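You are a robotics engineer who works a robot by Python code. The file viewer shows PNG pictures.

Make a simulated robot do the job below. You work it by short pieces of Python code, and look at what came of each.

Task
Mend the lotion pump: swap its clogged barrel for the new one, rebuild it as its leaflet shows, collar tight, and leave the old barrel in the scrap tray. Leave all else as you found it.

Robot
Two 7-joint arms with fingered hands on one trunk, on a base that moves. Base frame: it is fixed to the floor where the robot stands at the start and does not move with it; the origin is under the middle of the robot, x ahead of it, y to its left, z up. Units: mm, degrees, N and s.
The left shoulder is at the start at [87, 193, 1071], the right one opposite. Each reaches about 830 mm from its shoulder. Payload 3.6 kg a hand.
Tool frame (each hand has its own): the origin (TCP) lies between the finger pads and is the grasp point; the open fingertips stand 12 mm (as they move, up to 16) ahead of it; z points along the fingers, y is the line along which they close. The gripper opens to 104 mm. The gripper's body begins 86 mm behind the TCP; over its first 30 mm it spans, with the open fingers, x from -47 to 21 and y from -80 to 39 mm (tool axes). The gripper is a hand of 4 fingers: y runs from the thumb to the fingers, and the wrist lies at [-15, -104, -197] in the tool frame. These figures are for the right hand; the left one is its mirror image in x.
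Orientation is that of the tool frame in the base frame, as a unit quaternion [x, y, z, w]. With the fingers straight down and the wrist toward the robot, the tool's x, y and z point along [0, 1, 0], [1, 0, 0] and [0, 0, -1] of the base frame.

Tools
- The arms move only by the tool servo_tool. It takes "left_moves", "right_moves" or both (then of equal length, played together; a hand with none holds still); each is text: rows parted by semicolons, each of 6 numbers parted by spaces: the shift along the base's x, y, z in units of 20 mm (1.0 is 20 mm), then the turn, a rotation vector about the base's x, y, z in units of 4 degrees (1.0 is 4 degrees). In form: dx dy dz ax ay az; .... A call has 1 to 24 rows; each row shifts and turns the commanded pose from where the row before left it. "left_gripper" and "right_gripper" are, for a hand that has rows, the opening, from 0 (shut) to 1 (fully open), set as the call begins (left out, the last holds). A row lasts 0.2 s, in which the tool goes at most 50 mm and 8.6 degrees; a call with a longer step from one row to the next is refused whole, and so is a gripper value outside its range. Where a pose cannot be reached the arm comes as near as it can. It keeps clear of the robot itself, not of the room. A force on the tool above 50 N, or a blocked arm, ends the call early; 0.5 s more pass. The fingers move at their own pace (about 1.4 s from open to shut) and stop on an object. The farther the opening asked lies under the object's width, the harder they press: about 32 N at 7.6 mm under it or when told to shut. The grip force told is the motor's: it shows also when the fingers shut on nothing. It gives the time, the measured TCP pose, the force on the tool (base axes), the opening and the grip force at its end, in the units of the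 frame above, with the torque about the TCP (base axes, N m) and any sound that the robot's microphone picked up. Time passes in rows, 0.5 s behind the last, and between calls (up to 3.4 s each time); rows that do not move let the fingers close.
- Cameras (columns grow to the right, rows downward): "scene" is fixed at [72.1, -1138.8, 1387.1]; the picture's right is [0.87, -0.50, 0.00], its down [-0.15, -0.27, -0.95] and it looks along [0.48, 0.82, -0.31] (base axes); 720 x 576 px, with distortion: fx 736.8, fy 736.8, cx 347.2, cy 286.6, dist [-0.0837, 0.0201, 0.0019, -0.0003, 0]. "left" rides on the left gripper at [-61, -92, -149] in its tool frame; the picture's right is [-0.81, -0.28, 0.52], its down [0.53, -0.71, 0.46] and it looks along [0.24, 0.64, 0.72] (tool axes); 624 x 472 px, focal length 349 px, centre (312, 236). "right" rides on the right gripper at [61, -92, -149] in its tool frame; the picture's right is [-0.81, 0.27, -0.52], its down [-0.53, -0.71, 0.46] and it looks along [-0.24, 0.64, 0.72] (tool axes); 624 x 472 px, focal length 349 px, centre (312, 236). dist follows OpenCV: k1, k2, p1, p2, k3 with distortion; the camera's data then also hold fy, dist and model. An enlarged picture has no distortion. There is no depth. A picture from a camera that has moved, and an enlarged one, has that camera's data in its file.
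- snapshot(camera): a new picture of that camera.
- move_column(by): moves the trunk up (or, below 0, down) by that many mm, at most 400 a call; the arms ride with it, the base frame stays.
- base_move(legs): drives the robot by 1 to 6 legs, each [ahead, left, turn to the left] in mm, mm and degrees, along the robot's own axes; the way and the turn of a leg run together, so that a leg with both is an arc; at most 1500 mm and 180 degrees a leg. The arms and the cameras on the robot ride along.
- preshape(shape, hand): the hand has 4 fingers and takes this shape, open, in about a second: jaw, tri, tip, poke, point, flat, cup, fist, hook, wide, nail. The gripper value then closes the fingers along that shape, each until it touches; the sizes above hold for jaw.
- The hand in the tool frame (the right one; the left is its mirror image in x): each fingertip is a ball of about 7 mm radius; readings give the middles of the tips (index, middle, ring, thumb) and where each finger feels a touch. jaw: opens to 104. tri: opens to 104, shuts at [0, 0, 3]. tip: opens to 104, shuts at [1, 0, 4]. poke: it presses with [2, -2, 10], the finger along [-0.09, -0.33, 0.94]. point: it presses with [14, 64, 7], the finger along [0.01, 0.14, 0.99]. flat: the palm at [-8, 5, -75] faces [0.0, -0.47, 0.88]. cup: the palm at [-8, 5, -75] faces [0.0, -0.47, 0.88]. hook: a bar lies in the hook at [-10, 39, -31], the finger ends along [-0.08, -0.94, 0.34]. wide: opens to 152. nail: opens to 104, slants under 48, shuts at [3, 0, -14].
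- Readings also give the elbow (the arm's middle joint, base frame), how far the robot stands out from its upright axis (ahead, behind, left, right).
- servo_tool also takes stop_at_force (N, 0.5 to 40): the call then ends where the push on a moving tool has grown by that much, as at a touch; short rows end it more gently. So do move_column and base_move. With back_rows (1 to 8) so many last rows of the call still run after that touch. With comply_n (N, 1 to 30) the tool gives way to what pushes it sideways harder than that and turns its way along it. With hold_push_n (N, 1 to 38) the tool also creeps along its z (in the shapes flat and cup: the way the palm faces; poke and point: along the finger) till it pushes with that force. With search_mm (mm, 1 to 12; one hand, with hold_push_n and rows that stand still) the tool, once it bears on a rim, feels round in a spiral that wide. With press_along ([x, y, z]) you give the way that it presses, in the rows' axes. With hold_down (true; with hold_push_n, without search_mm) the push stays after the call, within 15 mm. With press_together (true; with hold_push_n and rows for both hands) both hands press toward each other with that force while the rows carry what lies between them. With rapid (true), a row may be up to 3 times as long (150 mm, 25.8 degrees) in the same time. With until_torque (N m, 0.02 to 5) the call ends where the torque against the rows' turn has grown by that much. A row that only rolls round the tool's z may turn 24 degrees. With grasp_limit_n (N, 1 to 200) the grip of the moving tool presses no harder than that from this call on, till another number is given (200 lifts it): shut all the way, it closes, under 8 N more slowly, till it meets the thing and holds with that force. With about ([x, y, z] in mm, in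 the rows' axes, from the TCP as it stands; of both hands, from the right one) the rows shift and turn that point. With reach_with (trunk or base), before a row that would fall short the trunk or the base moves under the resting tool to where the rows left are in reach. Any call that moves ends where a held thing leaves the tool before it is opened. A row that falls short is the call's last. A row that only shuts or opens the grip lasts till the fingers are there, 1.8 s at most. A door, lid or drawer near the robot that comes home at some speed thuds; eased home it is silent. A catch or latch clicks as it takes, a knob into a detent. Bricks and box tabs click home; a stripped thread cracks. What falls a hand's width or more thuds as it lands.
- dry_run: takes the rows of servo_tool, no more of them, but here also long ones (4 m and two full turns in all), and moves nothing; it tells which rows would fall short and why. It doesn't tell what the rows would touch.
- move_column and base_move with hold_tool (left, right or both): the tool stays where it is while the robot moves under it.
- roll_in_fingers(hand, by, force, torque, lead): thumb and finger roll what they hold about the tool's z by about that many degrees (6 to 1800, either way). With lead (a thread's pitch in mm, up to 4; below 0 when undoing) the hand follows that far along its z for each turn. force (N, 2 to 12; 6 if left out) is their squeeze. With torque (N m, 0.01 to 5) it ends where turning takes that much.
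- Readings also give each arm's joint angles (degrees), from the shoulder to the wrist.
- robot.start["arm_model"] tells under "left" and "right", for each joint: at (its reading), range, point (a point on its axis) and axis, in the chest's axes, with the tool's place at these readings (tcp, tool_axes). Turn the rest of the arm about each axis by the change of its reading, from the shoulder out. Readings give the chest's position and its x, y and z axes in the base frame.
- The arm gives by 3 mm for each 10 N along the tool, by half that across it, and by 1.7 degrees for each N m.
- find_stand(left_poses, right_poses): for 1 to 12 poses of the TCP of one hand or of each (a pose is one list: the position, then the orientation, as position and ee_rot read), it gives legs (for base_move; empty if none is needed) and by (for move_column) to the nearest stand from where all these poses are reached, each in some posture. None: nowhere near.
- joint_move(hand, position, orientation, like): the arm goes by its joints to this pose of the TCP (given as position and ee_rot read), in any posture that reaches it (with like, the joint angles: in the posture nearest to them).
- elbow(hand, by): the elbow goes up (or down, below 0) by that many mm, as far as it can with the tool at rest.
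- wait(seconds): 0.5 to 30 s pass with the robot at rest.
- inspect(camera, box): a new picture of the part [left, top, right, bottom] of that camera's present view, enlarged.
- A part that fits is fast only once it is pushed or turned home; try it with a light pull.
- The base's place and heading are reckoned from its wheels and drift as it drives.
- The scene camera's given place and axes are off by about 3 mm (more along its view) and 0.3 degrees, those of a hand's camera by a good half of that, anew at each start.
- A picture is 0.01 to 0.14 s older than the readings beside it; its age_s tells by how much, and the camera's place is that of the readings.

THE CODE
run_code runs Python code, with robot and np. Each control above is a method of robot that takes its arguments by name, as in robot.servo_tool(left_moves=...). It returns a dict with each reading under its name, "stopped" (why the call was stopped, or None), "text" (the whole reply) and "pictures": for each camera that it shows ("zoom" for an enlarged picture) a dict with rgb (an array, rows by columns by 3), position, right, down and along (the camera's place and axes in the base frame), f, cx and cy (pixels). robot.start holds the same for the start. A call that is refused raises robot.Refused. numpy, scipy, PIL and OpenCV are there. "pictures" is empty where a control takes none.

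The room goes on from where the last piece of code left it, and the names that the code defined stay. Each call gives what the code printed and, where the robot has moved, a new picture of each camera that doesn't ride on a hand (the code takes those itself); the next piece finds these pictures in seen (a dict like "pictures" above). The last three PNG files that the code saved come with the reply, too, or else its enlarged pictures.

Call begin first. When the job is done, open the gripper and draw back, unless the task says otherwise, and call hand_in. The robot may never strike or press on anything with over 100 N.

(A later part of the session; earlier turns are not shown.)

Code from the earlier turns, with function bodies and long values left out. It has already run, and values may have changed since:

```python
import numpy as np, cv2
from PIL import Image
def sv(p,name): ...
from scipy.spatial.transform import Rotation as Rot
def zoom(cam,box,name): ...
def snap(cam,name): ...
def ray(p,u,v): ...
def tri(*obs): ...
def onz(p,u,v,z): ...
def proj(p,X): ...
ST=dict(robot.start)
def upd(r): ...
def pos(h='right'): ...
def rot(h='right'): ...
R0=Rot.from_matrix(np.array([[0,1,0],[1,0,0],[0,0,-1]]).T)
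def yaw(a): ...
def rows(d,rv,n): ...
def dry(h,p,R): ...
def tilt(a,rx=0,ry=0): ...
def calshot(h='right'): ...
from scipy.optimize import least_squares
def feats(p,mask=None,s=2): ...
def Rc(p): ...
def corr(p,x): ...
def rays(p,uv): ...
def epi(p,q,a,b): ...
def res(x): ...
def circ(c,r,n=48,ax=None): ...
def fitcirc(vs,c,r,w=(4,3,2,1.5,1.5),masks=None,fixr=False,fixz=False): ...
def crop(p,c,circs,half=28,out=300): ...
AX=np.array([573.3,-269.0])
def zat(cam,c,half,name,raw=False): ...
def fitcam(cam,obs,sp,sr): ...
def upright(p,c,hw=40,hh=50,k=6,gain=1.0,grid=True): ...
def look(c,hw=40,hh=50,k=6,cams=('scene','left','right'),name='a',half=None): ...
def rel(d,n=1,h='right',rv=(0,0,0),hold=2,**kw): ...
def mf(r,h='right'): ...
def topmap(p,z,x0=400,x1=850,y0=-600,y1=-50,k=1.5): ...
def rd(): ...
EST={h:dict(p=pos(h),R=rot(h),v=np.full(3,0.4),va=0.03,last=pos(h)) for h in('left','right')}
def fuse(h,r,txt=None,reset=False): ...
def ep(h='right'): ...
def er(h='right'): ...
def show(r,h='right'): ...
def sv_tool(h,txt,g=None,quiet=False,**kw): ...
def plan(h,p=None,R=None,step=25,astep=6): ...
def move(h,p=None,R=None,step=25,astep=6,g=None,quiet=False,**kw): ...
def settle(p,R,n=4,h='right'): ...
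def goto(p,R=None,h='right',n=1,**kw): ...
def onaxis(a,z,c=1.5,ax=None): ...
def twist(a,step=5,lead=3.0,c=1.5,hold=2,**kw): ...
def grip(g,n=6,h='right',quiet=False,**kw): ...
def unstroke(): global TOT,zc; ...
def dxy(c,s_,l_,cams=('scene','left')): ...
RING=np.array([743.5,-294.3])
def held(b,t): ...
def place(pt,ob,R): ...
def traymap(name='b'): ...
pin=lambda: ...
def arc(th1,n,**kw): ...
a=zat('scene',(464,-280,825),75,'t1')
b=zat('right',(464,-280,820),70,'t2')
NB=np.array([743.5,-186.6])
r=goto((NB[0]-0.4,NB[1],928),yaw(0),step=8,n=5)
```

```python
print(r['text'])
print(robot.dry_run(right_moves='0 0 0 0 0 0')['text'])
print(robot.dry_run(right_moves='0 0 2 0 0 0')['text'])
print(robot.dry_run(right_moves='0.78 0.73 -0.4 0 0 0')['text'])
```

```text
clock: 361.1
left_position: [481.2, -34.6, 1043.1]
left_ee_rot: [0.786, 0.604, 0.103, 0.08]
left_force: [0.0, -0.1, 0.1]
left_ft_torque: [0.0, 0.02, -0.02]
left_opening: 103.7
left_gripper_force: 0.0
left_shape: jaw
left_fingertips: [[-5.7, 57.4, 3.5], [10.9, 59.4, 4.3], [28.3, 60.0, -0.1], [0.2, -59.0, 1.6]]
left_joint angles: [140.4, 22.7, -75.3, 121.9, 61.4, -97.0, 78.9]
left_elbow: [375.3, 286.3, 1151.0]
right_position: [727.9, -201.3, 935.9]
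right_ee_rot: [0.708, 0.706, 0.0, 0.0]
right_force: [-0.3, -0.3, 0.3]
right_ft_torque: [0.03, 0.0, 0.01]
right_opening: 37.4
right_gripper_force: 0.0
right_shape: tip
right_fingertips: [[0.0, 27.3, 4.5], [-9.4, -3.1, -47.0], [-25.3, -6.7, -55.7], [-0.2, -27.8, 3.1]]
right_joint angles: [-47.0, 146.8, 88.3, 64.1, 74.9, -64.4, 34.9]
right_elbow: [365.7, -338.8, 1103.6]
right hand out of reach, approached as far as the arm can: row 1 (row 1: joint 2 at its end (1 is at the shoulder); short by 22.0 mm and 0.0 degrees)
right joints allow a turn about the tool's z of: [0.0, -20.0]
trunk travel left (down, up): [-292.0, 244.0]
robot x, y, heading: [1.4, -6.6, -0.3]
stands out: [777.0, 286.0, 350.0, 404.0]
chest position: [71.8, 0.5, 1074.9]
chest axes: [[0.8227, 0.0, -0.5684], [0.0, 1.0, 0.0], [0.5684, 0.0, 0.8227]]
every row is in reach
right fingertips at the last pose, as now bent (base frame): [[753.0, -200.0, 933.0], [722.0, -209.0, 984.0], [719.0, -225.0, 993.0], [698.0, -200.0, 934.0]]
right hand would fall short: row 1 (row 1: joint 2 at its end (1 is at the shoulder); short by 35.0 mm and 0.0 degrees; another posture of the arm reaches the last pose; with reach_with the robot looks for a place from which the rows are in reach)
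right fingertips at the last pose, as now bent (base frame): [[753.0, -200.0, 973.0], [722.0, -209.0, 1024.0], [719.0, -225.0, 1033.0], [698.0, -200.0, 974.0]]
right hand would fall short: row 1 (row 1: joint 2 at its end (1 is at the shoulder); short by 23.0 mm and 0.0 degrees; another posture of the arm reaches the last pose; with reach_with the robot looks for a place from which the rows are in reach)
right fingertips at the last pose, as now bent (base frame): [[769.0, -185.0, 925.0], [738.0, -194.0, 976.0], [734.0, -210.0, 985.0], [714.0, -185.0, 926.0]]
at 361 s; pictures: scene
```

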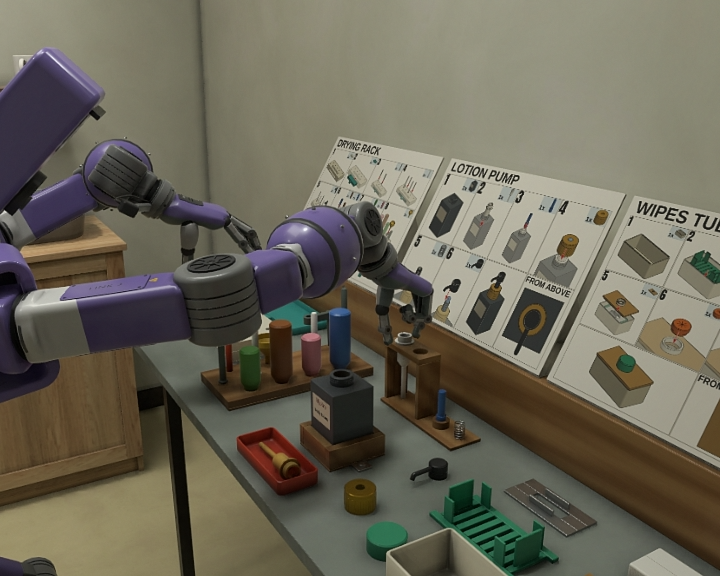

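```python
def resync(h='right'):
    EST[h].update(p=pos(h),R=rot(h),v=np.full(3,0.4),va=0.03,last=pos(h))
_sv=sv_tool
def sv_tool(h,txt,g=None,quiet=False,**kw):
    r=_sv(h,txt,g,quiet,**kw)
    k=[x for x in r['text'].split('\n') if 'out of reach' in x or 'short' in x]
    if k:
        print('!!',k); resync(h); r['stopped']=r['stopped'] or 'short'
    return r
resync()
print(robot.dry_run(right_moves=rows((-8,-16,22),(0,0,0),4))['text'])
r=rel((-8,-16,22),4,hold=1)
r=move('right',(660,-300,1020),yaw(0))
r=move('right',(540,-360,1130),yaw(0))
print(r['right_joint angles'],r['right_elbow'])
```

```text
every row is in reach
right fingertips at the last pose, as now bent (base frame): [[745.0, -216.0, 955.0], [714.0, -225.0, 1006.0], [711.0, -241.0, 1015.0], [690.0, -216.0, 956.0]]
r t 362.3 pos [718.5, -215.8, 958.6] est [ 719.2 -216.5  958.3] rv [ 0.   0.  -0.2] F [-0.4, 0.0, -0.4] T [-0.02, 0.02, 0.01] open 37.4 gF 0.1  
r t 363.9 pos [659.0, -299.6, 1023.3] est [ 659.5 -299.8 1023.2] rv [ 0.  0. -0.] F [-0.09, 0.14, 0.31] T [0.0, 0.02, 0.03] open 37.4 gF 0.0  
r t 365.9 pos [539.8, -360.8, 1127.2] est [ 539.9 -360.4 1128.3] rv [ 0.   0.  -0.1] F [-0.38, -0.25, 0.02] T [-0.04, 0.02, -0.01] open 37.4 gF 0.0  
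[-23.2, 114.1, 94.6, 89.7, 88.2, -90.5, 23.9] [218.4, -465.9, 1158.1]
at 366 s; pictures: scene
```

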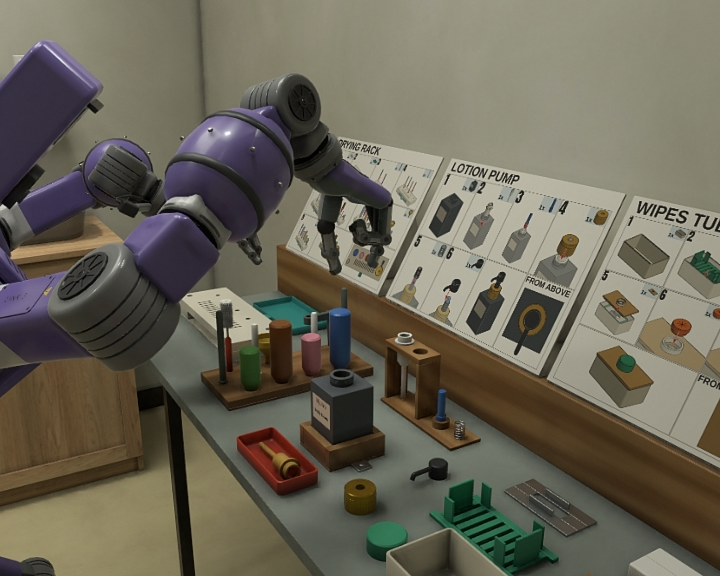

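```python
AM=robot.start['arm_model']
def fk(q,h='right'):
    m=AM[h]; pts=[np.array(p,float) for p in m['point']]+[np.array(m['tcp'],float)]; axs=[np.array(a,float) for a in m['axis']]; T=np.array(m['tool_axes']).T
    for i in range(7):
        R=Rot.from_rotvec(axs[i]/np.linalg.norm(axs[i])*np.radians(q[i]-m['at'][i]))
        for j in range(i+1,8): pts[j]=pts[i]+R.apply(pts[j]-pts[i])
        for j in range(i+1,7): axs[j]=R.apply(axs[j])
        T=R.as_matrix()@T
    Cm=np.array(ST['chest axes']).T; c=np.array(ST['chest position'])
    return [c+Cm@p for p in pts],Cm@T
q0=np.array(ST['right_joint angles']); pts,T=fk(q0); print(pts[3].round(),pts[7].round(),T.round(2))
def ik(p,R,like):
    lo,hi=np.array(AM['right']['range']).T
    f=lambda q:np.r_[fk(q)[0][7]-p,(Rot.from_matrix(fk(q)[1])*R.inv()).as_rotvec()*300,(q-like)*0.02]
    s_=least_squares(f,np.clip(like,lo+1,hi-1),bounds=(lo,hi)); return s_.x,np.linalg.norm(s_.fun[:6])
q1,e=ik(np.array([540,-360,1130.]),yaw(0),np.array([140,60,-70,90,88,-90,24.])); print(q1.round(),e)
for t in np.linspace(0,1,9):
    pts,T=fk(q0+(q1-q0)*t); print(round(t,2),pts[3].round(),pts[5].round(),pts[7].round())
for p in [(743,-186.6,928),(743,-186.6,1055)]:
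    q,e=ik(np.array(p,float),yaw(0),q1); print(q.round(),round(e,1),fk(q)[0][3].round())
```

```text
[ 216. -466. 1156.] [ 539. -361. 1127.] [[ 0.  1.  0.]
 [ 1. -0.  0.]
 [ 0.  0. -1.]]
[146.  64. -69.  89.  83. -96.  23.] 0.0007641579276213079
0.0 [ 216. -466. 1156.] [ 435. -376. 1324.] [ 539. -361. 1127.]
0.12 [ 166. -481. 1165.] [ 391. -426. 1339.] [ 502. -435. 1144.]
0.25 [ 127. -494. 1150.] [ 353. -478. 1330.] [ 463. -493. 1136.]
0.38 [ 107. -502. 1119.] [ 330. -519. 1302.] [ 441. -524. 1108.]
0.5 [ 112. -505. 1086.] [ 334. -538. 1269.] [ 444. -523. 1075.]
0.62 [ 138. -502. 1065.] [ 361. -529. 1248.] [ 468. -494. 1055.]
0.75 [ 176. -493. 1065.] [ 398. -494. 1251.] [ 501. -447. 1059.]
0.88 [ 212. -479. 1091.] [ 427. -438. 1281.] [ 528. -398. 1086.]
1.0 [ 233. -462. 1139.] [ 435. -375. 1327.] [ 540. -360. 1130.]
[125.  28. -80.  58.  66. -67.  31.] 0.0 [ 376. -315. 1081.]
[138.  21. -78.  43.  72. -77.  21.] 0.0 [ 379. -278. 1150.]
at 366 s; pictures: none, as the robot has not moved
```

```python
r=upd(robot.joint_move(hand='right',position=[540,-360,1130],orientation=list(yaw(0).as_quat()),like=[float(x) for x in q1]))
print(r['stopped'],r['right_position'],r['right_joint angles'],r['right_elbow']); resync()
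d=lambda a,b,n: rows(np.array(b)-np.array(a),(0,0,0),n)
w=[ep(),(680,-250,1050),(743,-186.6,985),(743,-186.6,928),(743,-186.6,1058),(573,-269,1075)]
print(robot.dry_run(right_moves=';'.join(d(w[i],w[i+1],4) for i in range(5)))['text'])
```

```text
None [539.9, -359.8, 1129.4] [141.5, 63.1, -63.5, 88.7, 80.9, -98.5, 22.7] [238.5, -457.8, 1131.7]
every row is in reach
right fingertips at the last pose, as now bent (base frame): [[600.0, -269.0, 1072.0], [569.0, -278.0, 1123.0], [566.0, -294.0, 1132.0], [545.0, -269.0, 1073.0]]
at 371 s; pictures: scene
```

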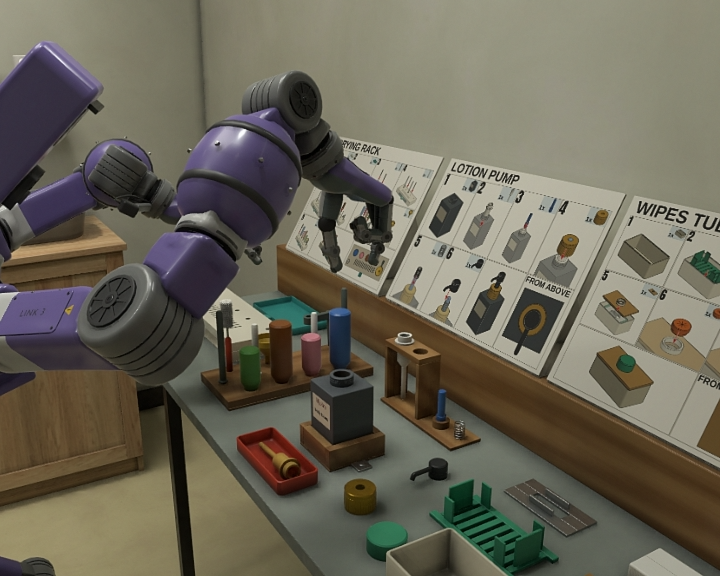

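```python
move('right',(680,-250,1050),yaw(0))
r=goto((*NB,975),yaw(0),n=3)
assert not r['stopped']
r=goto((NB[0]-0.4,NB[1],928),yaw(0),step=8,n=5)
print(r['right_fingertips'],r['right_joint angles'])
look((*NB,930),hw=40,hh=35,k=6)
```

```text
r t 373.4 pos [679.3, -251.1, 1051.4] est [ 679.5 -250.7 1050.9] rv [0. 0. 0.] F [0.51, 0.52, -0.14] T [-0.02, -0.02, 0.0] open 37.4 gF 0.0  
r t 377.1 pos [744.0, -186.2, 975.6] est [ 743.6 -186.5  975.1] rv [ 0. -0.  0.] F [0.27, -0.05, -0.46] T [-0.01, 0.0, 0.01] open 37.4 gF 0.1  
r t 382.3 pos [743.0, -185.3, 928.2] est [ 743.1 -186.4  928. ] rv [0. 0. 0.] F [0.04, -0.55, -0.21] T [-0.05, -0.03, 0.01] open 37.4 gF 0.0  
[[0.0, 27.3, 4.5], [-9.4, -3.1, -47.0], [-25.3, -6.7, -55.7], [-0.2, -27.8, 3.1]] [122.8, 27.4, -75.6, 57.0, 63.4, -68.4, 30.3]
at 382 s; pictures: scene, a.png
```

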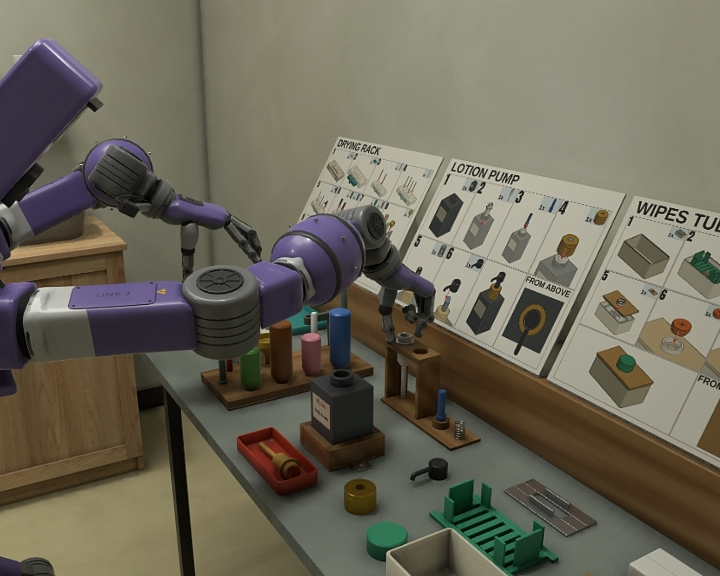

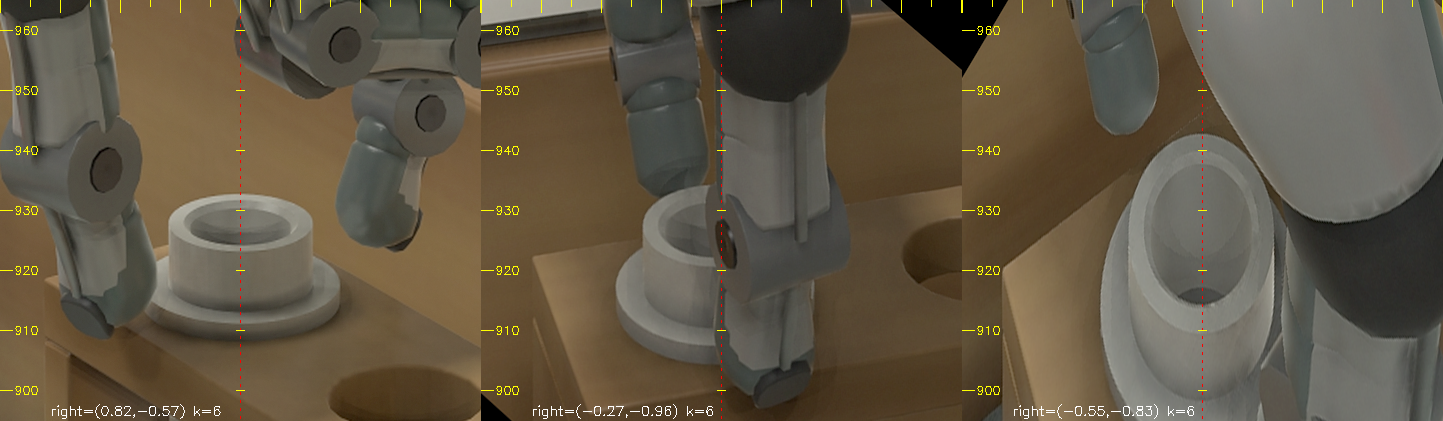

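```python
r=grip(0.28,3)
r=grip(0.0,9,grasp_limit_n=10)
print(r.get('right_touch'))
r=rel((0,0,12),6,hold=3)
look((*NB,935),hw=40,hh=35,k=6,name='b')
assert abs(mf(r)[2])<1.5 and r['right_opening']>17
r=rel((0,0,35),8,hold=2)
assert abs(mf(r)[2])<1.5
r=rel((0,0,80),12,hold=2)
print(r.get('right_touch'),r['right_joint angles'])
look((*NB,985),hw=50,hh=90,k=4)
```

```text
r t 383.3 pos [743.0, -185.4, 928.2] est [ 743.1 -186.4  928. ] rv [0. 0. 0.] F [-0.21, -0.02, 0.1] T [-0.01, -0.03, 0.01] open 30.1 gF 0.1  
  tips [[-1.1, 20.4, 3.2], [-9.4, -3.1, -47.0], [-25.2, -7.1, -55.2], [0.1, -20.5, 2.5]]
r t 385.9 pos [742.7, -185.3, 928.2] est [ 743.1 -186.4  928. ] rv [0. 0. 0.] F [-0.77, 0.26, 0.01] T [0.0, 0.0, 0.02] open 21.0 gF 10.4  
  tips [[0.2, 17.3, 2.8], [-9.7, -3.2, -57.9], [-24.8, -4.6, -65.4], [0.3, -17.1, 2.9]]
[[-0.1, 12.7, 2.8], None, None, [1.1, -11.7, 3.3]]
r t 387.8 pos [742.4, -185.5, 940.5] est [ 743.  -186.3  940.1] rv [0. 0. 0.] F [-0.82, 0.42, 0.27] T [0.02, 0.0, 0.01] open 21.0 gF 9.8  
r t 389.9 pos [743.6, -186.2, 975.3] est [ 743.1 -186.3  975.1] rv [0. 0. 0.] F [-0.09, -0.11, 0.01] T [0.0, 0.04, 0.05] open 21.0 gF 10.1  
r t 392.8 pos [743.4, -186.7, 1055.5] est [ 743.2 -186.4 1055.2] rv [0. 0. 0.] F [-0.07, 0.29, 0.06] T [0.0, -0.01, -0.03] open 21.0 gF 10.0  
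[[0.5, 11.6, 3.1], None, None, [2.1, -10.7, 3.4]] [135.3, 19.9, -70.3, 41.8, 66.3, -78.7, 20.0]
at 393 s; pictures: scene, b.png, a.png
```

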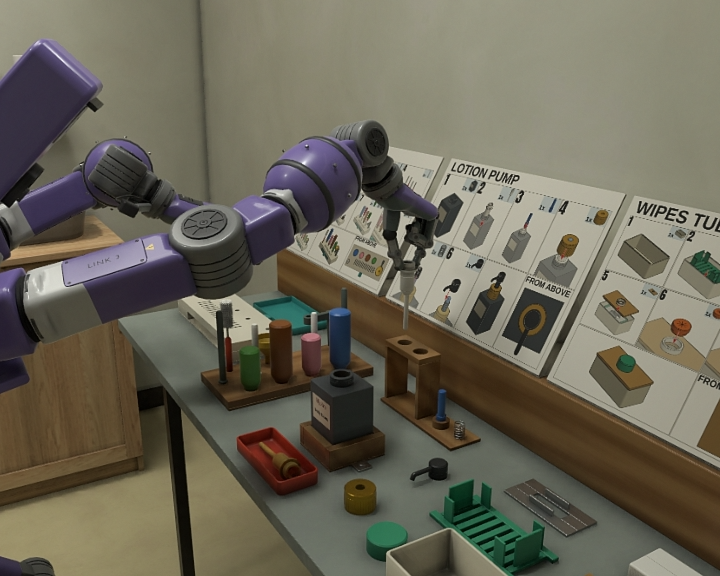

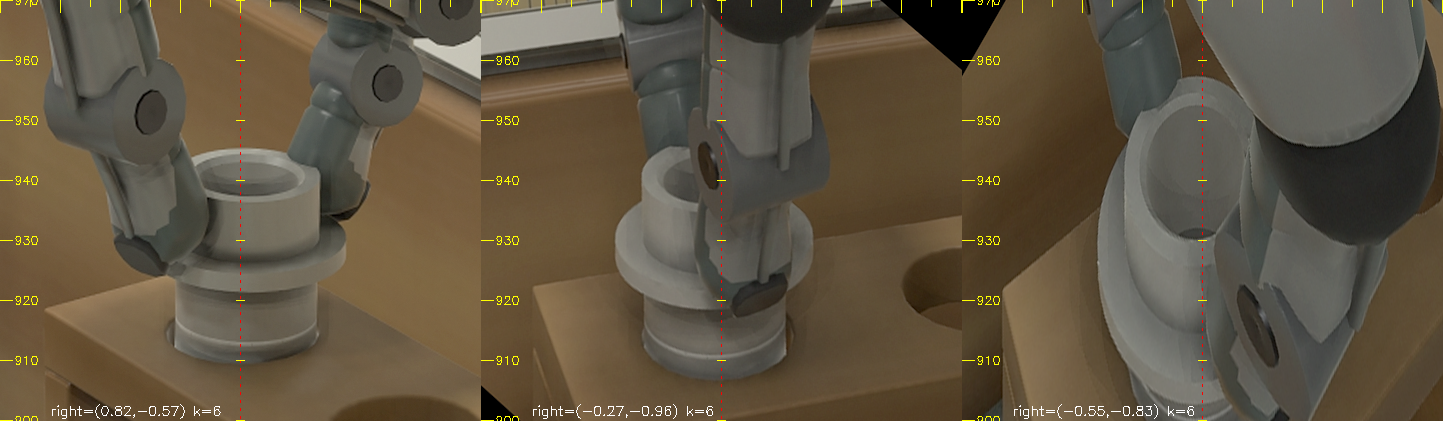

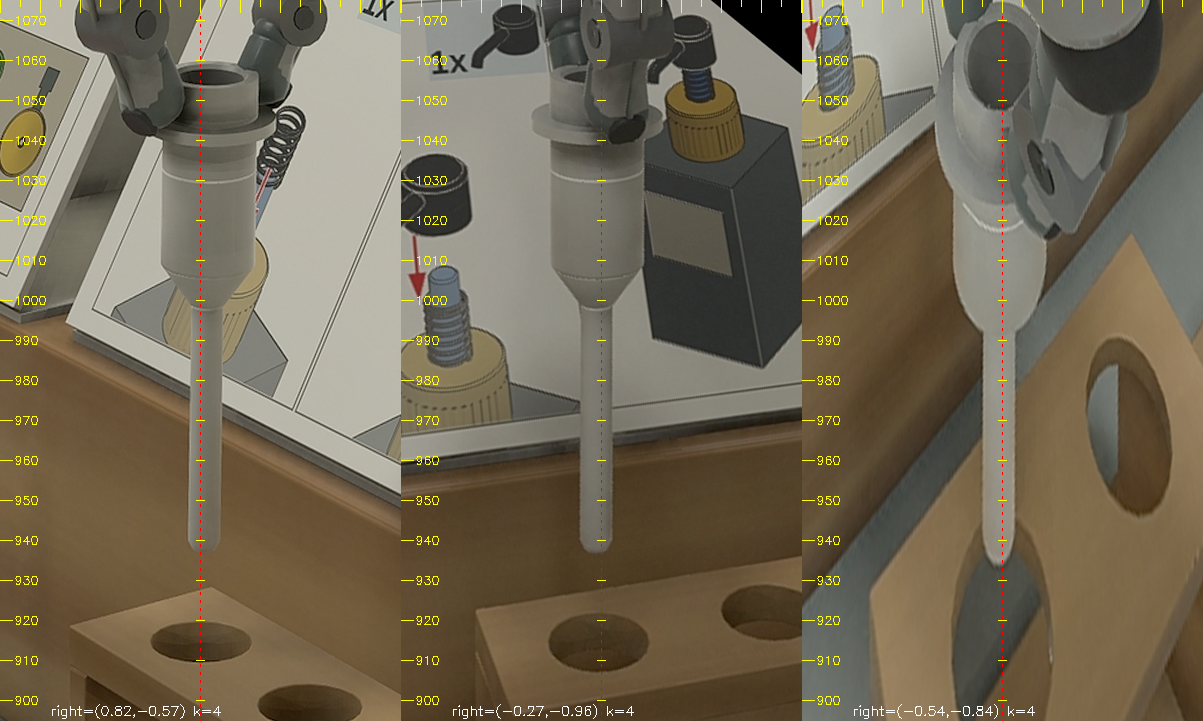

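```python
move('right',(700,-215,1070),yaw(0),step=15)
r=goto((AX[0]-1,AX[1],1060),yaw(0),step=15,n=3)
print(r['right_joint angles'],r['right_elbow'])
look((*AX,975),hw=40,hh=65,k=5)
```

```text
r t 394.2 pos [699.8, -215.1, 1070.0] est [ 700. -215. 1070.] rv [0. 0. 0.] F [-0.02, 0.24, 0.16] T [-0.02, 0.01, 0.0] open 21.0 gF 10.0  
r t 398.8 pos [571.3, -267.9, 1059.3] est [ 572.1 -268.8 1059.9] rv [0. 0. 0.] F [0.35, -0.2, -0.21] T [-0.04, 0.04, 0.0] open 21.0 gF 10.3  
[133.2, 57.6, -67.6, 99.4, 75.4, -90.7, 38.7] [271.6, -442.7, 1113.6]
at 399 s; pictures: scene, a.png
```

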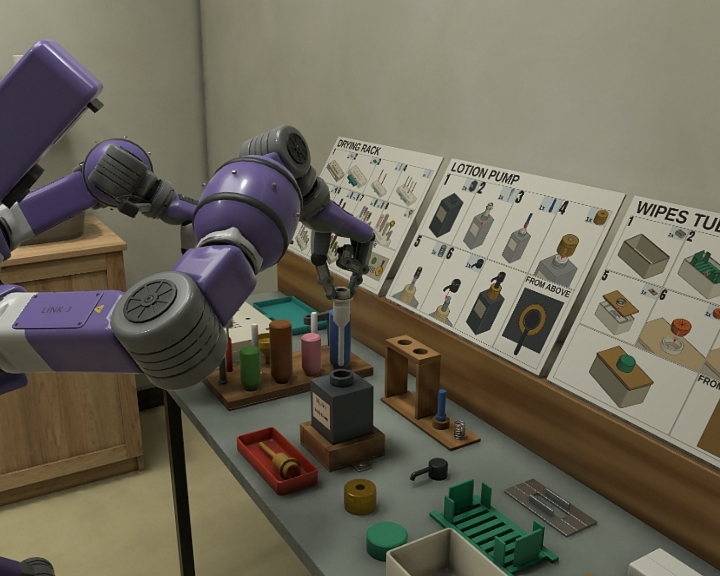

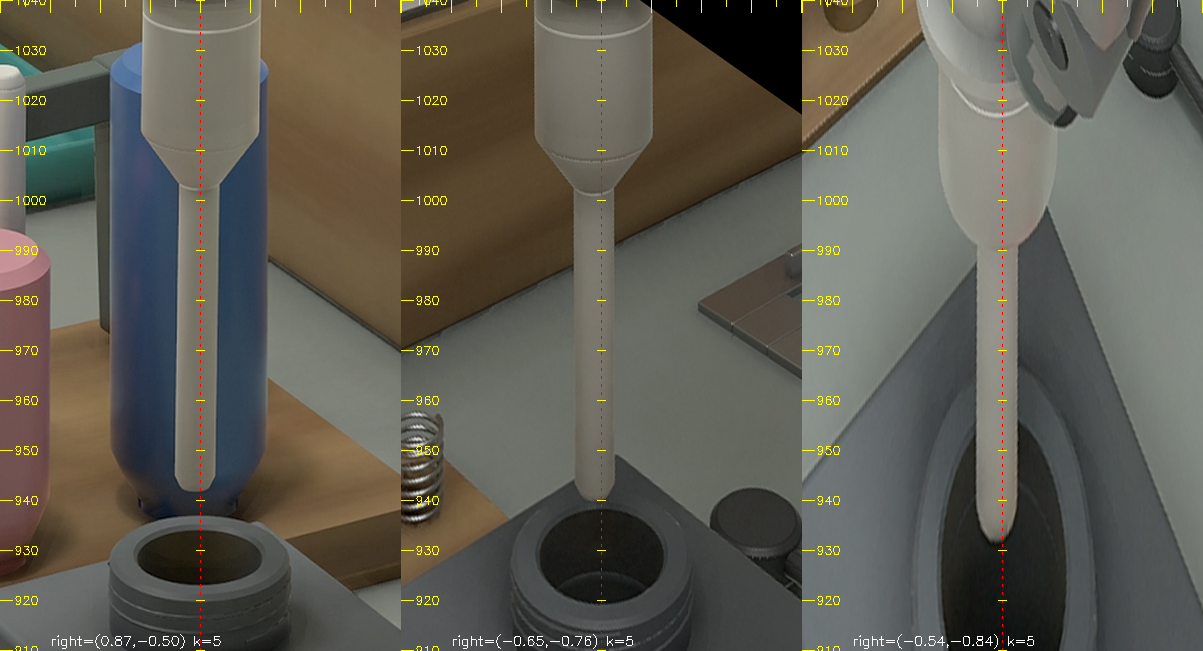

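```python
dd=-dxy(AX,0.3,-1.6); print(dd)
r=rel((*dd,0),1,hold=0)
r=rel((0,0,-76),18,hold=0,stop_at_force=2)
r=rel((0,0,0),1,hold=1)
look((*AX,955),hw=40,hh=45,k=6)
```

```text
[-1.04130847 -1.21477464]
r t 399.4 pos [572.2, -269.4, 1060.6] est [ 571.3 -269.9 1060. ] rv [0. 0. 0.] F [-0.6, 0.6, 0.4] T [0.03, 0.03, 0.02] open 21.0 gF 10.6  
r t 403.3 pos [571.0, -269.6, 983.4] est [ 571.2 -269.8  983.9] rv [0. 0. 0.] F [-0.2, 0.4, -0.4] T [0.0, -0.06, 0.01] open 21.0 gF 10.6  
r t 403.8 pos [570.9, -269.5, 983.7] est [ 571.2 -269.8  983.9] rv [0. 0. 0.] F [0.22, 0.11, -0.11] T [0.03, -0.01, -0.02] open 21.0 gF 9.9
at 404 s; pictures: scene, a.png
```

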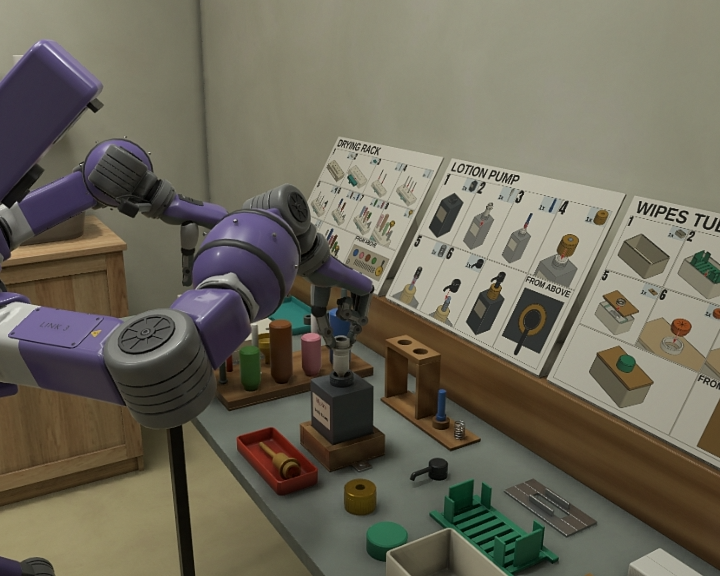

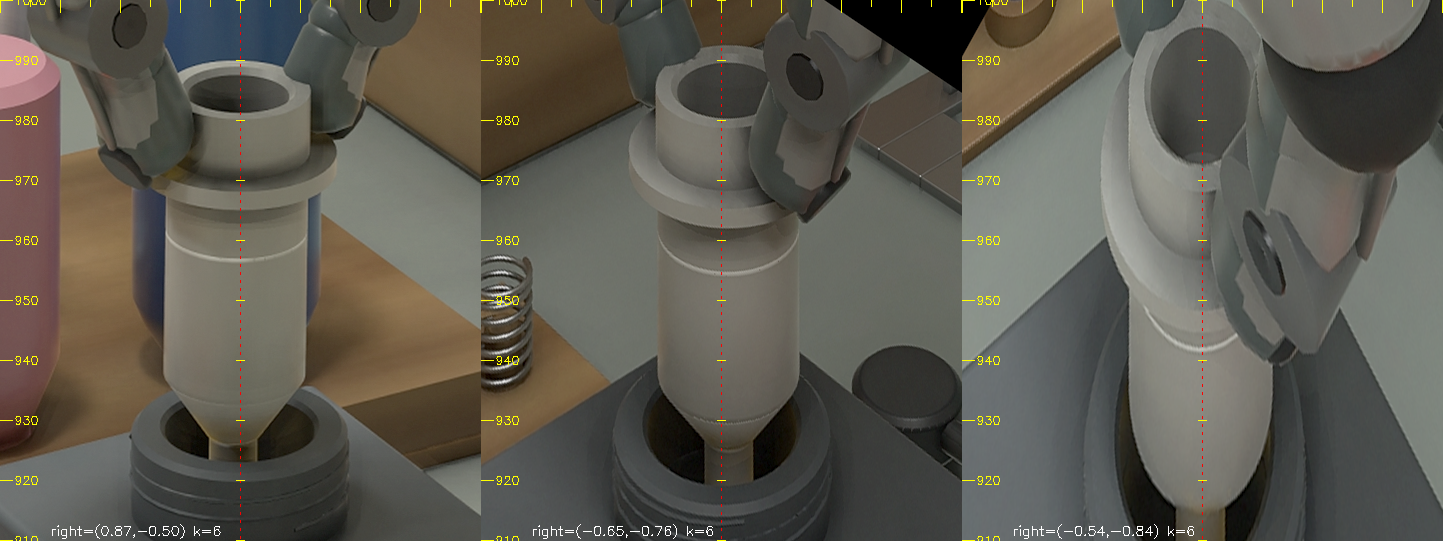

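```python
r=rel((1.0,0.4,0),1,hold=0)
r=rel((0,0,-32),14,hold=0,stop_at_force=2)
if not r['stopped']:
    r=rel((0,0,-14),14,hold=0,stop_at_force=2)
r=rel((0,0,0),1,hold=2)
look((*AX,940),hw=40,hh=35,k=6)
```

```text
r t 404.3 pos [571.9, -268.5, 984.5] est [ 572.1 -269.3  984. ] rv [0. 0. 0.] F [0.3, 0.3, -0.3] T [0.01, 0.01, -0.02] open 21.0 gF 10.1  
r t 407.5 pos [572.3, -268.4, 952.6] est [ 572.2 -269.1  952.1] rv [0. 0. 0.] F [-0.1, 0.4, -0.7] T [0.04, 0.0, 0.0] open 21.0 gF 9.9  
r t 410.6 pos [570.8, -268.1, 940.6] est [ 571.9 -268.9  940.6] rv [0. 0. 0.] F [1.0, -1.0, -0.1] T [-0.01, -0.02, 0.0] open 20.9 gF 9.7 STOP stopped in row 13 (right hand): the force on the tool changed by as much as was asked; the commanded pose now lies on the row's line, as far along as the tool got 
r t 411.3 pos [571.3, -268.5, 940.8] est [ 571.9 -268.9  940.7] rv [0.1 0.1 0. ] F [-1.08, 0.1, 0.5] T [-0.03, 0.0, -0.01] open 20.9 gF 10.4
at 411 s; pictures: scene, a.png
```

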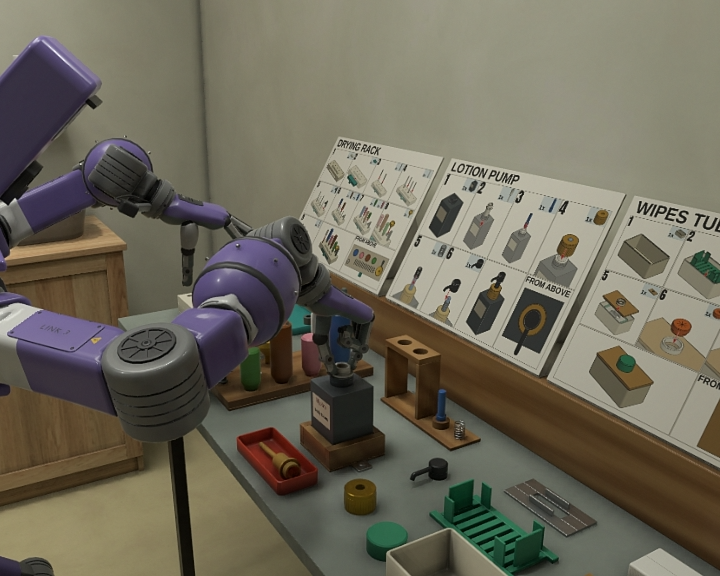

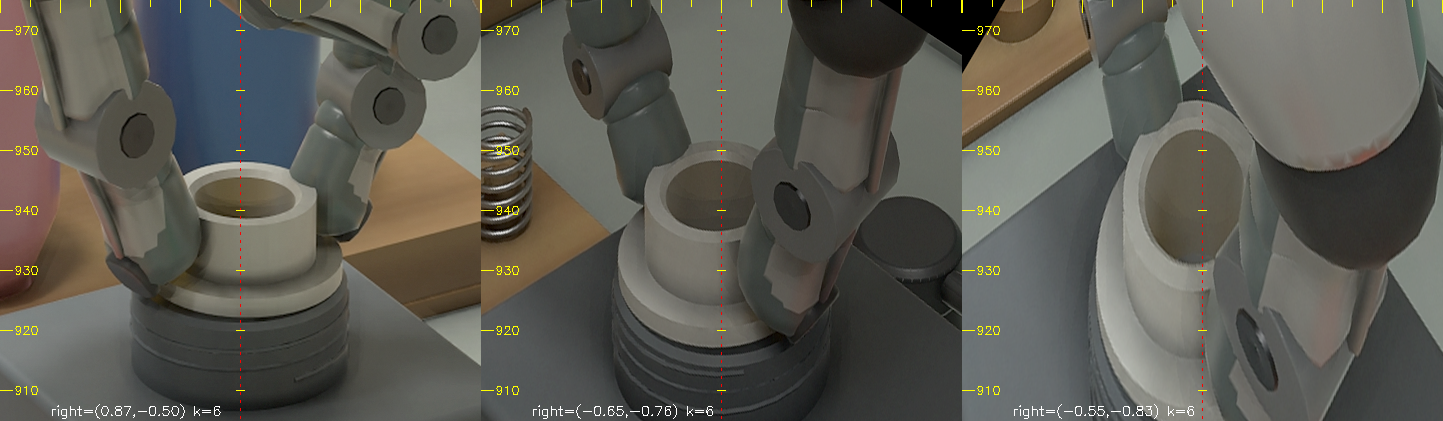

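```python
r=grip(0.38,6)
r=rel((0,0,50),5)
look((*AX,945),hw=40,hh=35,k=6)
```

```text
r t 413.7 pos [572.7, -268.0, 941.6] est [ 572.  -268.8  941. ] rv [0.1 0.1 0. ] F [-0.39, 0.2, 0.17] T [0.01, 0.02, -0.02] open 39.6 gF 0.0  
  tips [[-0.1, 26.5, 3.9], [-8.9, -4.1, -47.0], [-25.6, -6.7, -54.0], [0.5, -28.6, 3.2]]
r t 415.2 pos [572.3, -269.0, 990.9] est [ 572.  -268.8  991. ] rv [0.1 0.1 0. ] F [-0.2, -0.42, 0.51] T [0.03, -0.03, 0.01] open 39.6 gF 0.1
at 415 s; pictures: scene, a.png
```

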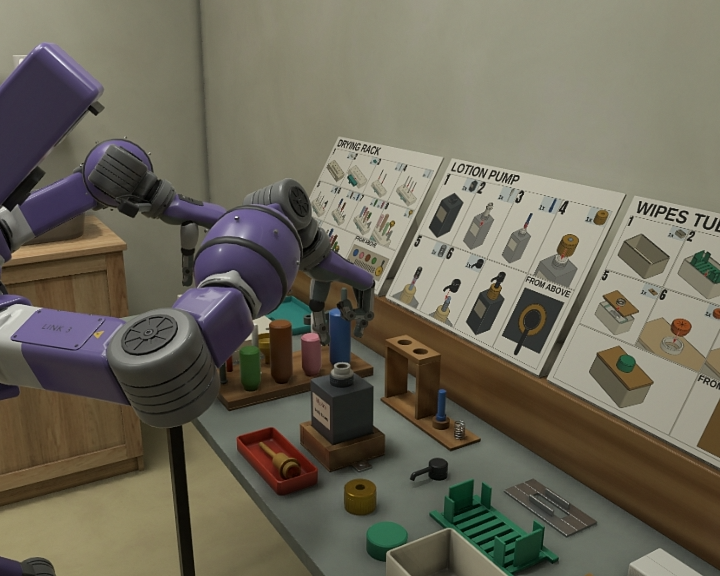

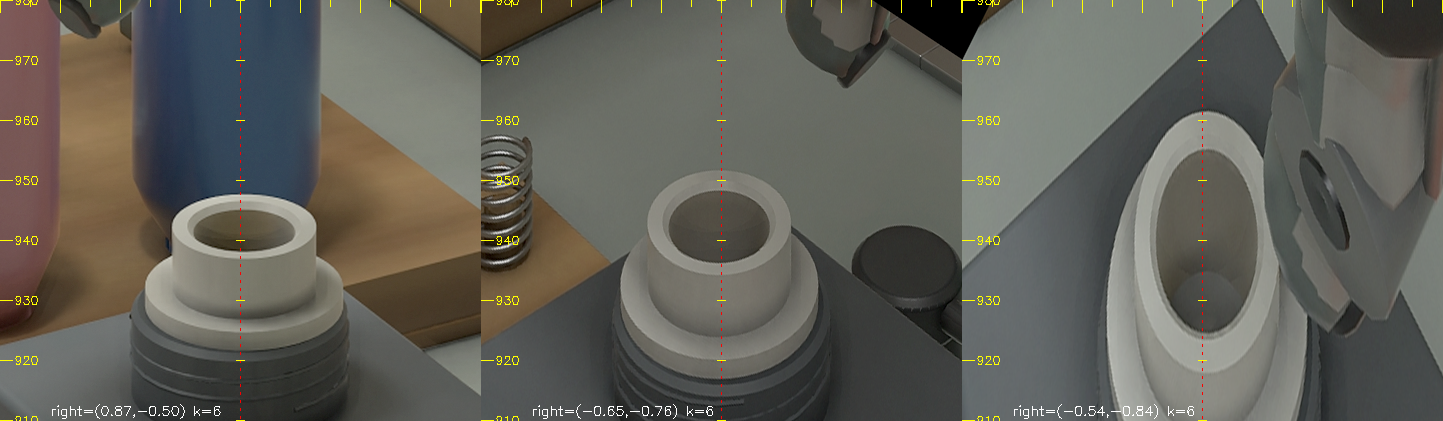

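```python
move('right',(640,-300,1020),yaw(0))
r=upd(robot.preshape(shape='tri',hand='right'))
r=goto((738,-300,960),yaw(0),g=0.28)
PP=RING+[-0.2,-0.3]
r=goto(onaxis(0,905,2.7,PP),yaw(0),n=3)
r=goto(onaxis(0,861,2.7,PP),yaw(0),step=10,n=3)
print(r['right_joint angles'],r['right_elbow'])
look((*RING,850),hw=40,hh=45,k=6)
```

```text
r t 416.7 pos [641.1, -300.0, 1020.9] est [ 640.3 -300.  1020.3] rv [0. 0. 0.] F [0.12, -0.28, -0.26] T [0.01, 0.0, 0.0] open 39.6 gF 0.1  
r t 420.1 pos [737.9, -300.6, 960.3] est [ 738. -300.  960.] rv [ 0. -0.  0.] F [0.18, -0.14, -0.22] T [-0.02, -0.03, -0.04] open 28.9 gF 0.0  
r t 423.5 pos [740.6, -294.3, 905.0] est [ 740.6 -294.5  905. ] rv [0. 0. 0.] F [-0.03, -0.39, -0.31] T [-0.01, 0.0, -0.01] open 28.9 gF 0.1  
r t 427.1 pos [740.8, -294.2, 859.9] est [ 740.6 -294.5  860.8] rv [0. 0. 0.] F [-0.11, 0.11, -0.17] T [-0.02, 0.01, -0.01] open 28.9 gF 0.2  
[114.1, 36.4, -70.5, 53.5, 65.3, -60.2, 17.0] [349.5, -357.4, 1036.4]
at 427 s; pictures: scene, a.png
```

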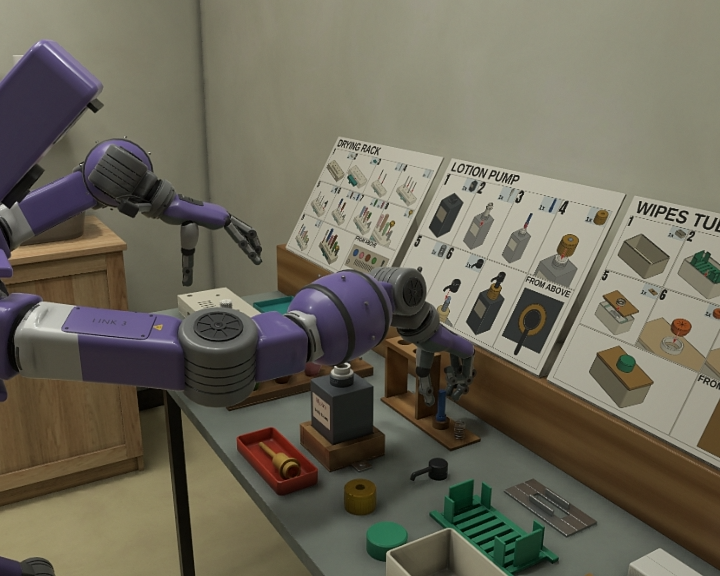

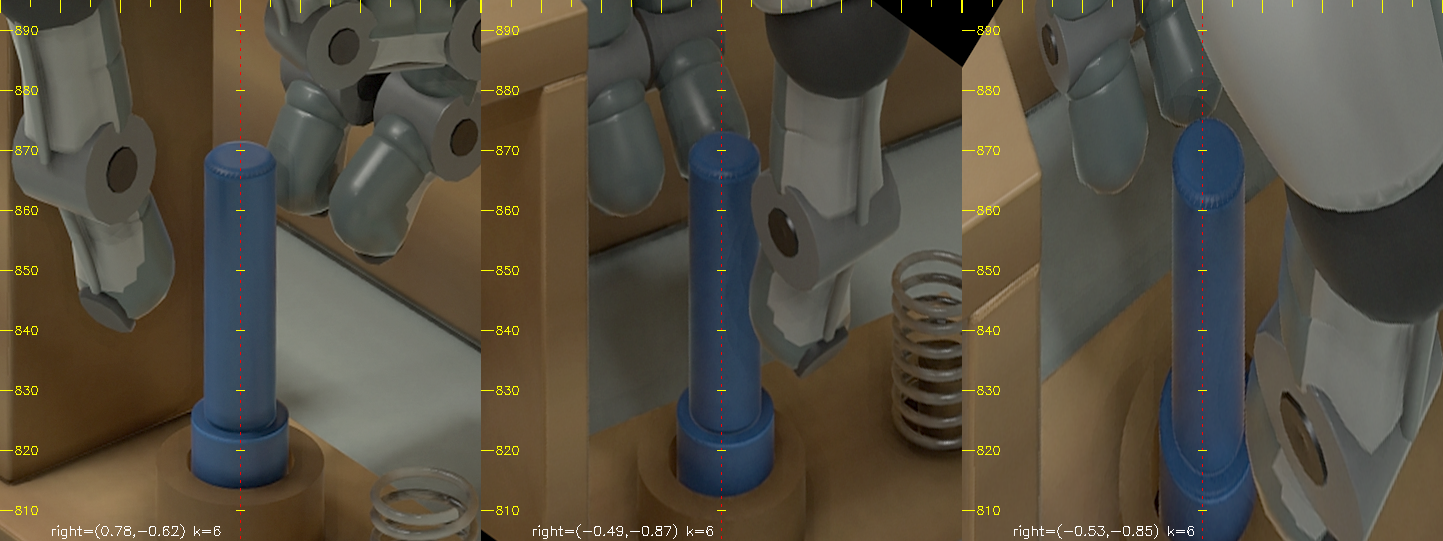

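```python
r=rel((0,0.4,0),1,hold=0)
r=grip(0.16,3)
r=grip(0.0,9,grasp_limit_n=6)
print(r.get('right_touch'))
r=rel((0,0,22),8,hold=2)
assert r['right_gripper_force']>3 and r.get('right_touch')
r=rel((0,-4,70),7,hold=1)
move('right',(700,-298,1020),yaw(0),step=15)
NBX=np.array([574.0,-269.2])
r=goto(onaxis(0,1020,2.0,NBX),yaw(0),step=15)
r=goto(onaxis(0,1004,2.0,NBX),yaw(0),step=5,n=2)
look((*AX,975),hw=40,hh=50,k=6)
```

```text
r t 427.4 pos [740.8, -294.3, 859.8] est [ 740.6 -294.1  860.8] rv [0. 0. 0.] F [-0.3, 0.3, -0.3] T [-0.02, -0.01, 0.01] open 28.9 gF 0.0  
r t 428.9 pos [740.8, -294.4, 859.8] est [ 740.6 -294.1  860.8] rv [0. 0. 0.] F [0.01, -0.06, 0.05] T [0.04, 0.0, -0.02] open 16.4 gF 0.0  
  tips [[8.9, 15.6, 3.9], [-9.3, 16.8, 4.3], [-25.6, -6.7, -54.0], [-0.1, -16.6, 3.0]]
r t 431.3 pos [740.8, -294.3, 859.8] est [ 740.6 -294.1  860.8] rv [0. 0. 0.] F [0.11, -0.15, 0.08] T [0.01, -0.03, 0.03] open 4.9 gF 4.0  
  tips [[8.6, 7.6, 3.5], [-8.7, 8.7, 3.8], [-25.1, -5.9, -62.9], [-0.1, -10.3, 3.4]]
[[4.9, 4.2, 3.9], [-5.5, 5.5, 4.0], None, [-1.2, -4.7, 3.3]]
r t 433.4 pos [740.5, -294.7, 883.4] est [ 740.6 -294.2  882.9] rv [0. 0. 0.] F [-0.09, -0.18, -0.21] T [-0.02, -0.02, 0.03] open 4.9 gF 4.0  
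r t 435.3 pos [739.9, -298.3, 952.5] est [ 740.5 -298.2  952.8] rv [0. 0. 0.] F [0.0, 0.0, 0.5] T [0.01, -0.02, -0.01] open 4.8 gF 4.6  
r t 437.1 pos [701.8, -297.9, 1021.6] est [ 700.5 -298.  1020.4] rv [0. 0. 0.] F [0.21, 0.05, -0.32] T [-0.01, -0.03, -0.01] open 4.8 gF 4.9  
r t 440.1 pos [572.0, -269.8, 1020.2] est [ 572.  -269.4 1020.1] rv [0. 0. 0.] F [-0.25, 0.13, -0.06] T [0.04, 0.03, -0.01] open 5.5 gF 4.3  
r t 443.1 pos [570.8, -269.3, 1004.8] est [ 571.8 -269.2 1004.1] rv [0. 0. 0.] F [-0.1, -0.12, 0.04] T [0.0, -0.02, 0.0] open 5.7 gF 3.7
at 443 s; pictures: scene, a.png
```

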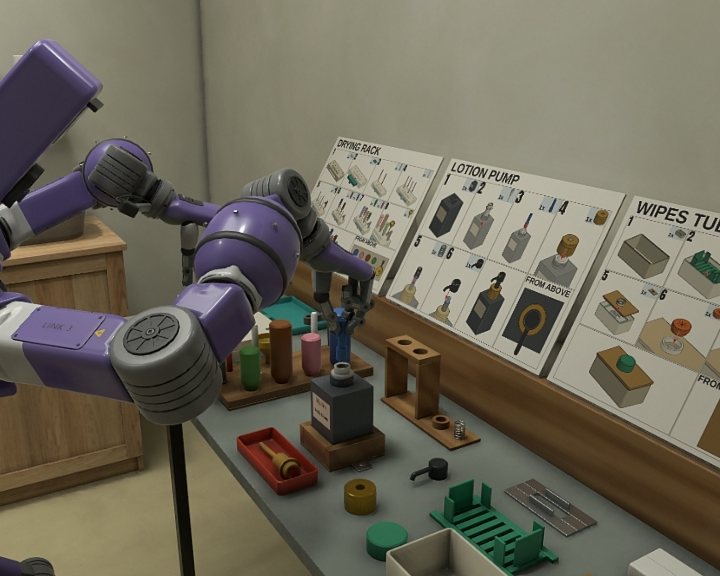

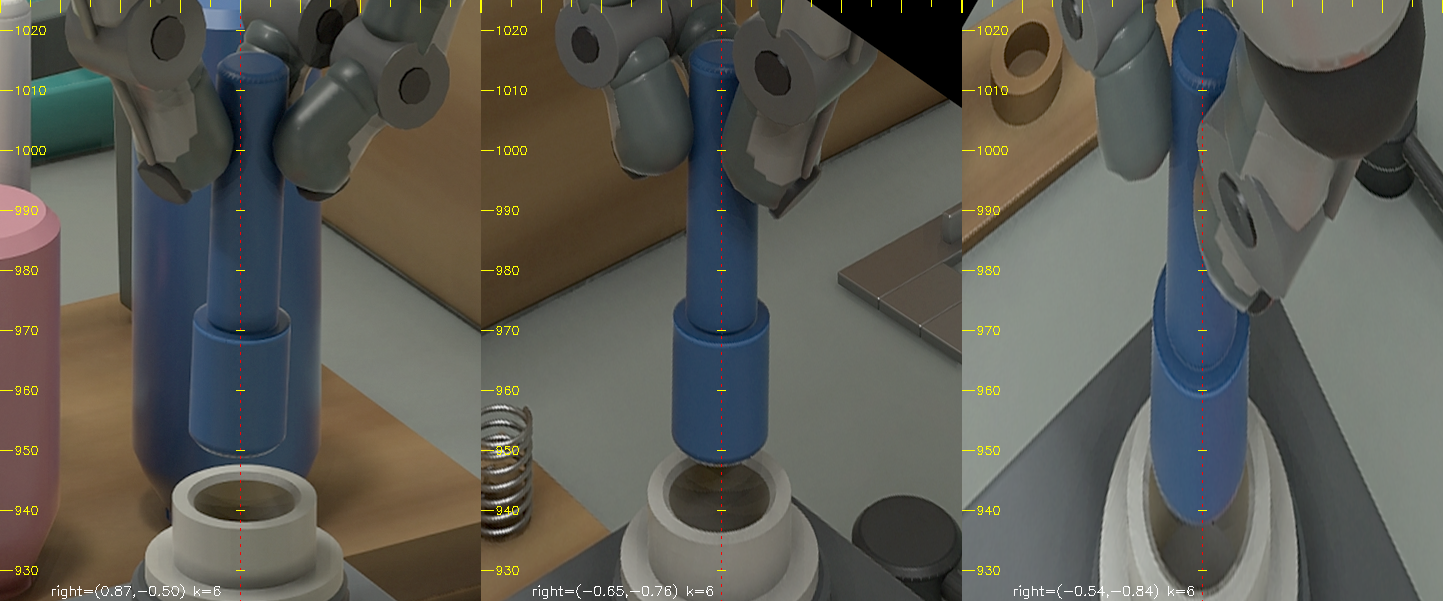

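```python
b=np.r_[AX+dxy(AX,-0.5,-0.3),951.5]; t=np.r_[AX+dxy(AX,2.2,0.6),1014]
ob,Rp=held(b,t); print(ob,(Rp*R0.inv()).as_rotvec(degrees=True))
NBX=AX+dxy(AX,0.7,-0.3)
r=move('right',place((*NBX,946),ob,Rp),Rp,step=2,astep=1)
look((*AX,975),hw=40,hh=50,k=6)
```

```text
[ 0.80370716  1.27505796 52.63318553] [-2.35603350e+00 -1.48297081e+00 -7.81409259e-05]
r t 444.2 pos [570.8, -267.1, 999.2] est [ 571.3 -267.7  998.7] rv [-2.4 -1.5  0. ] F [-0.14, 0.36, 0.04] T [-0.02, -0.02, 0.0] open 5.7 gF 4.0
at 444 s; pictures: scene, a.png
```

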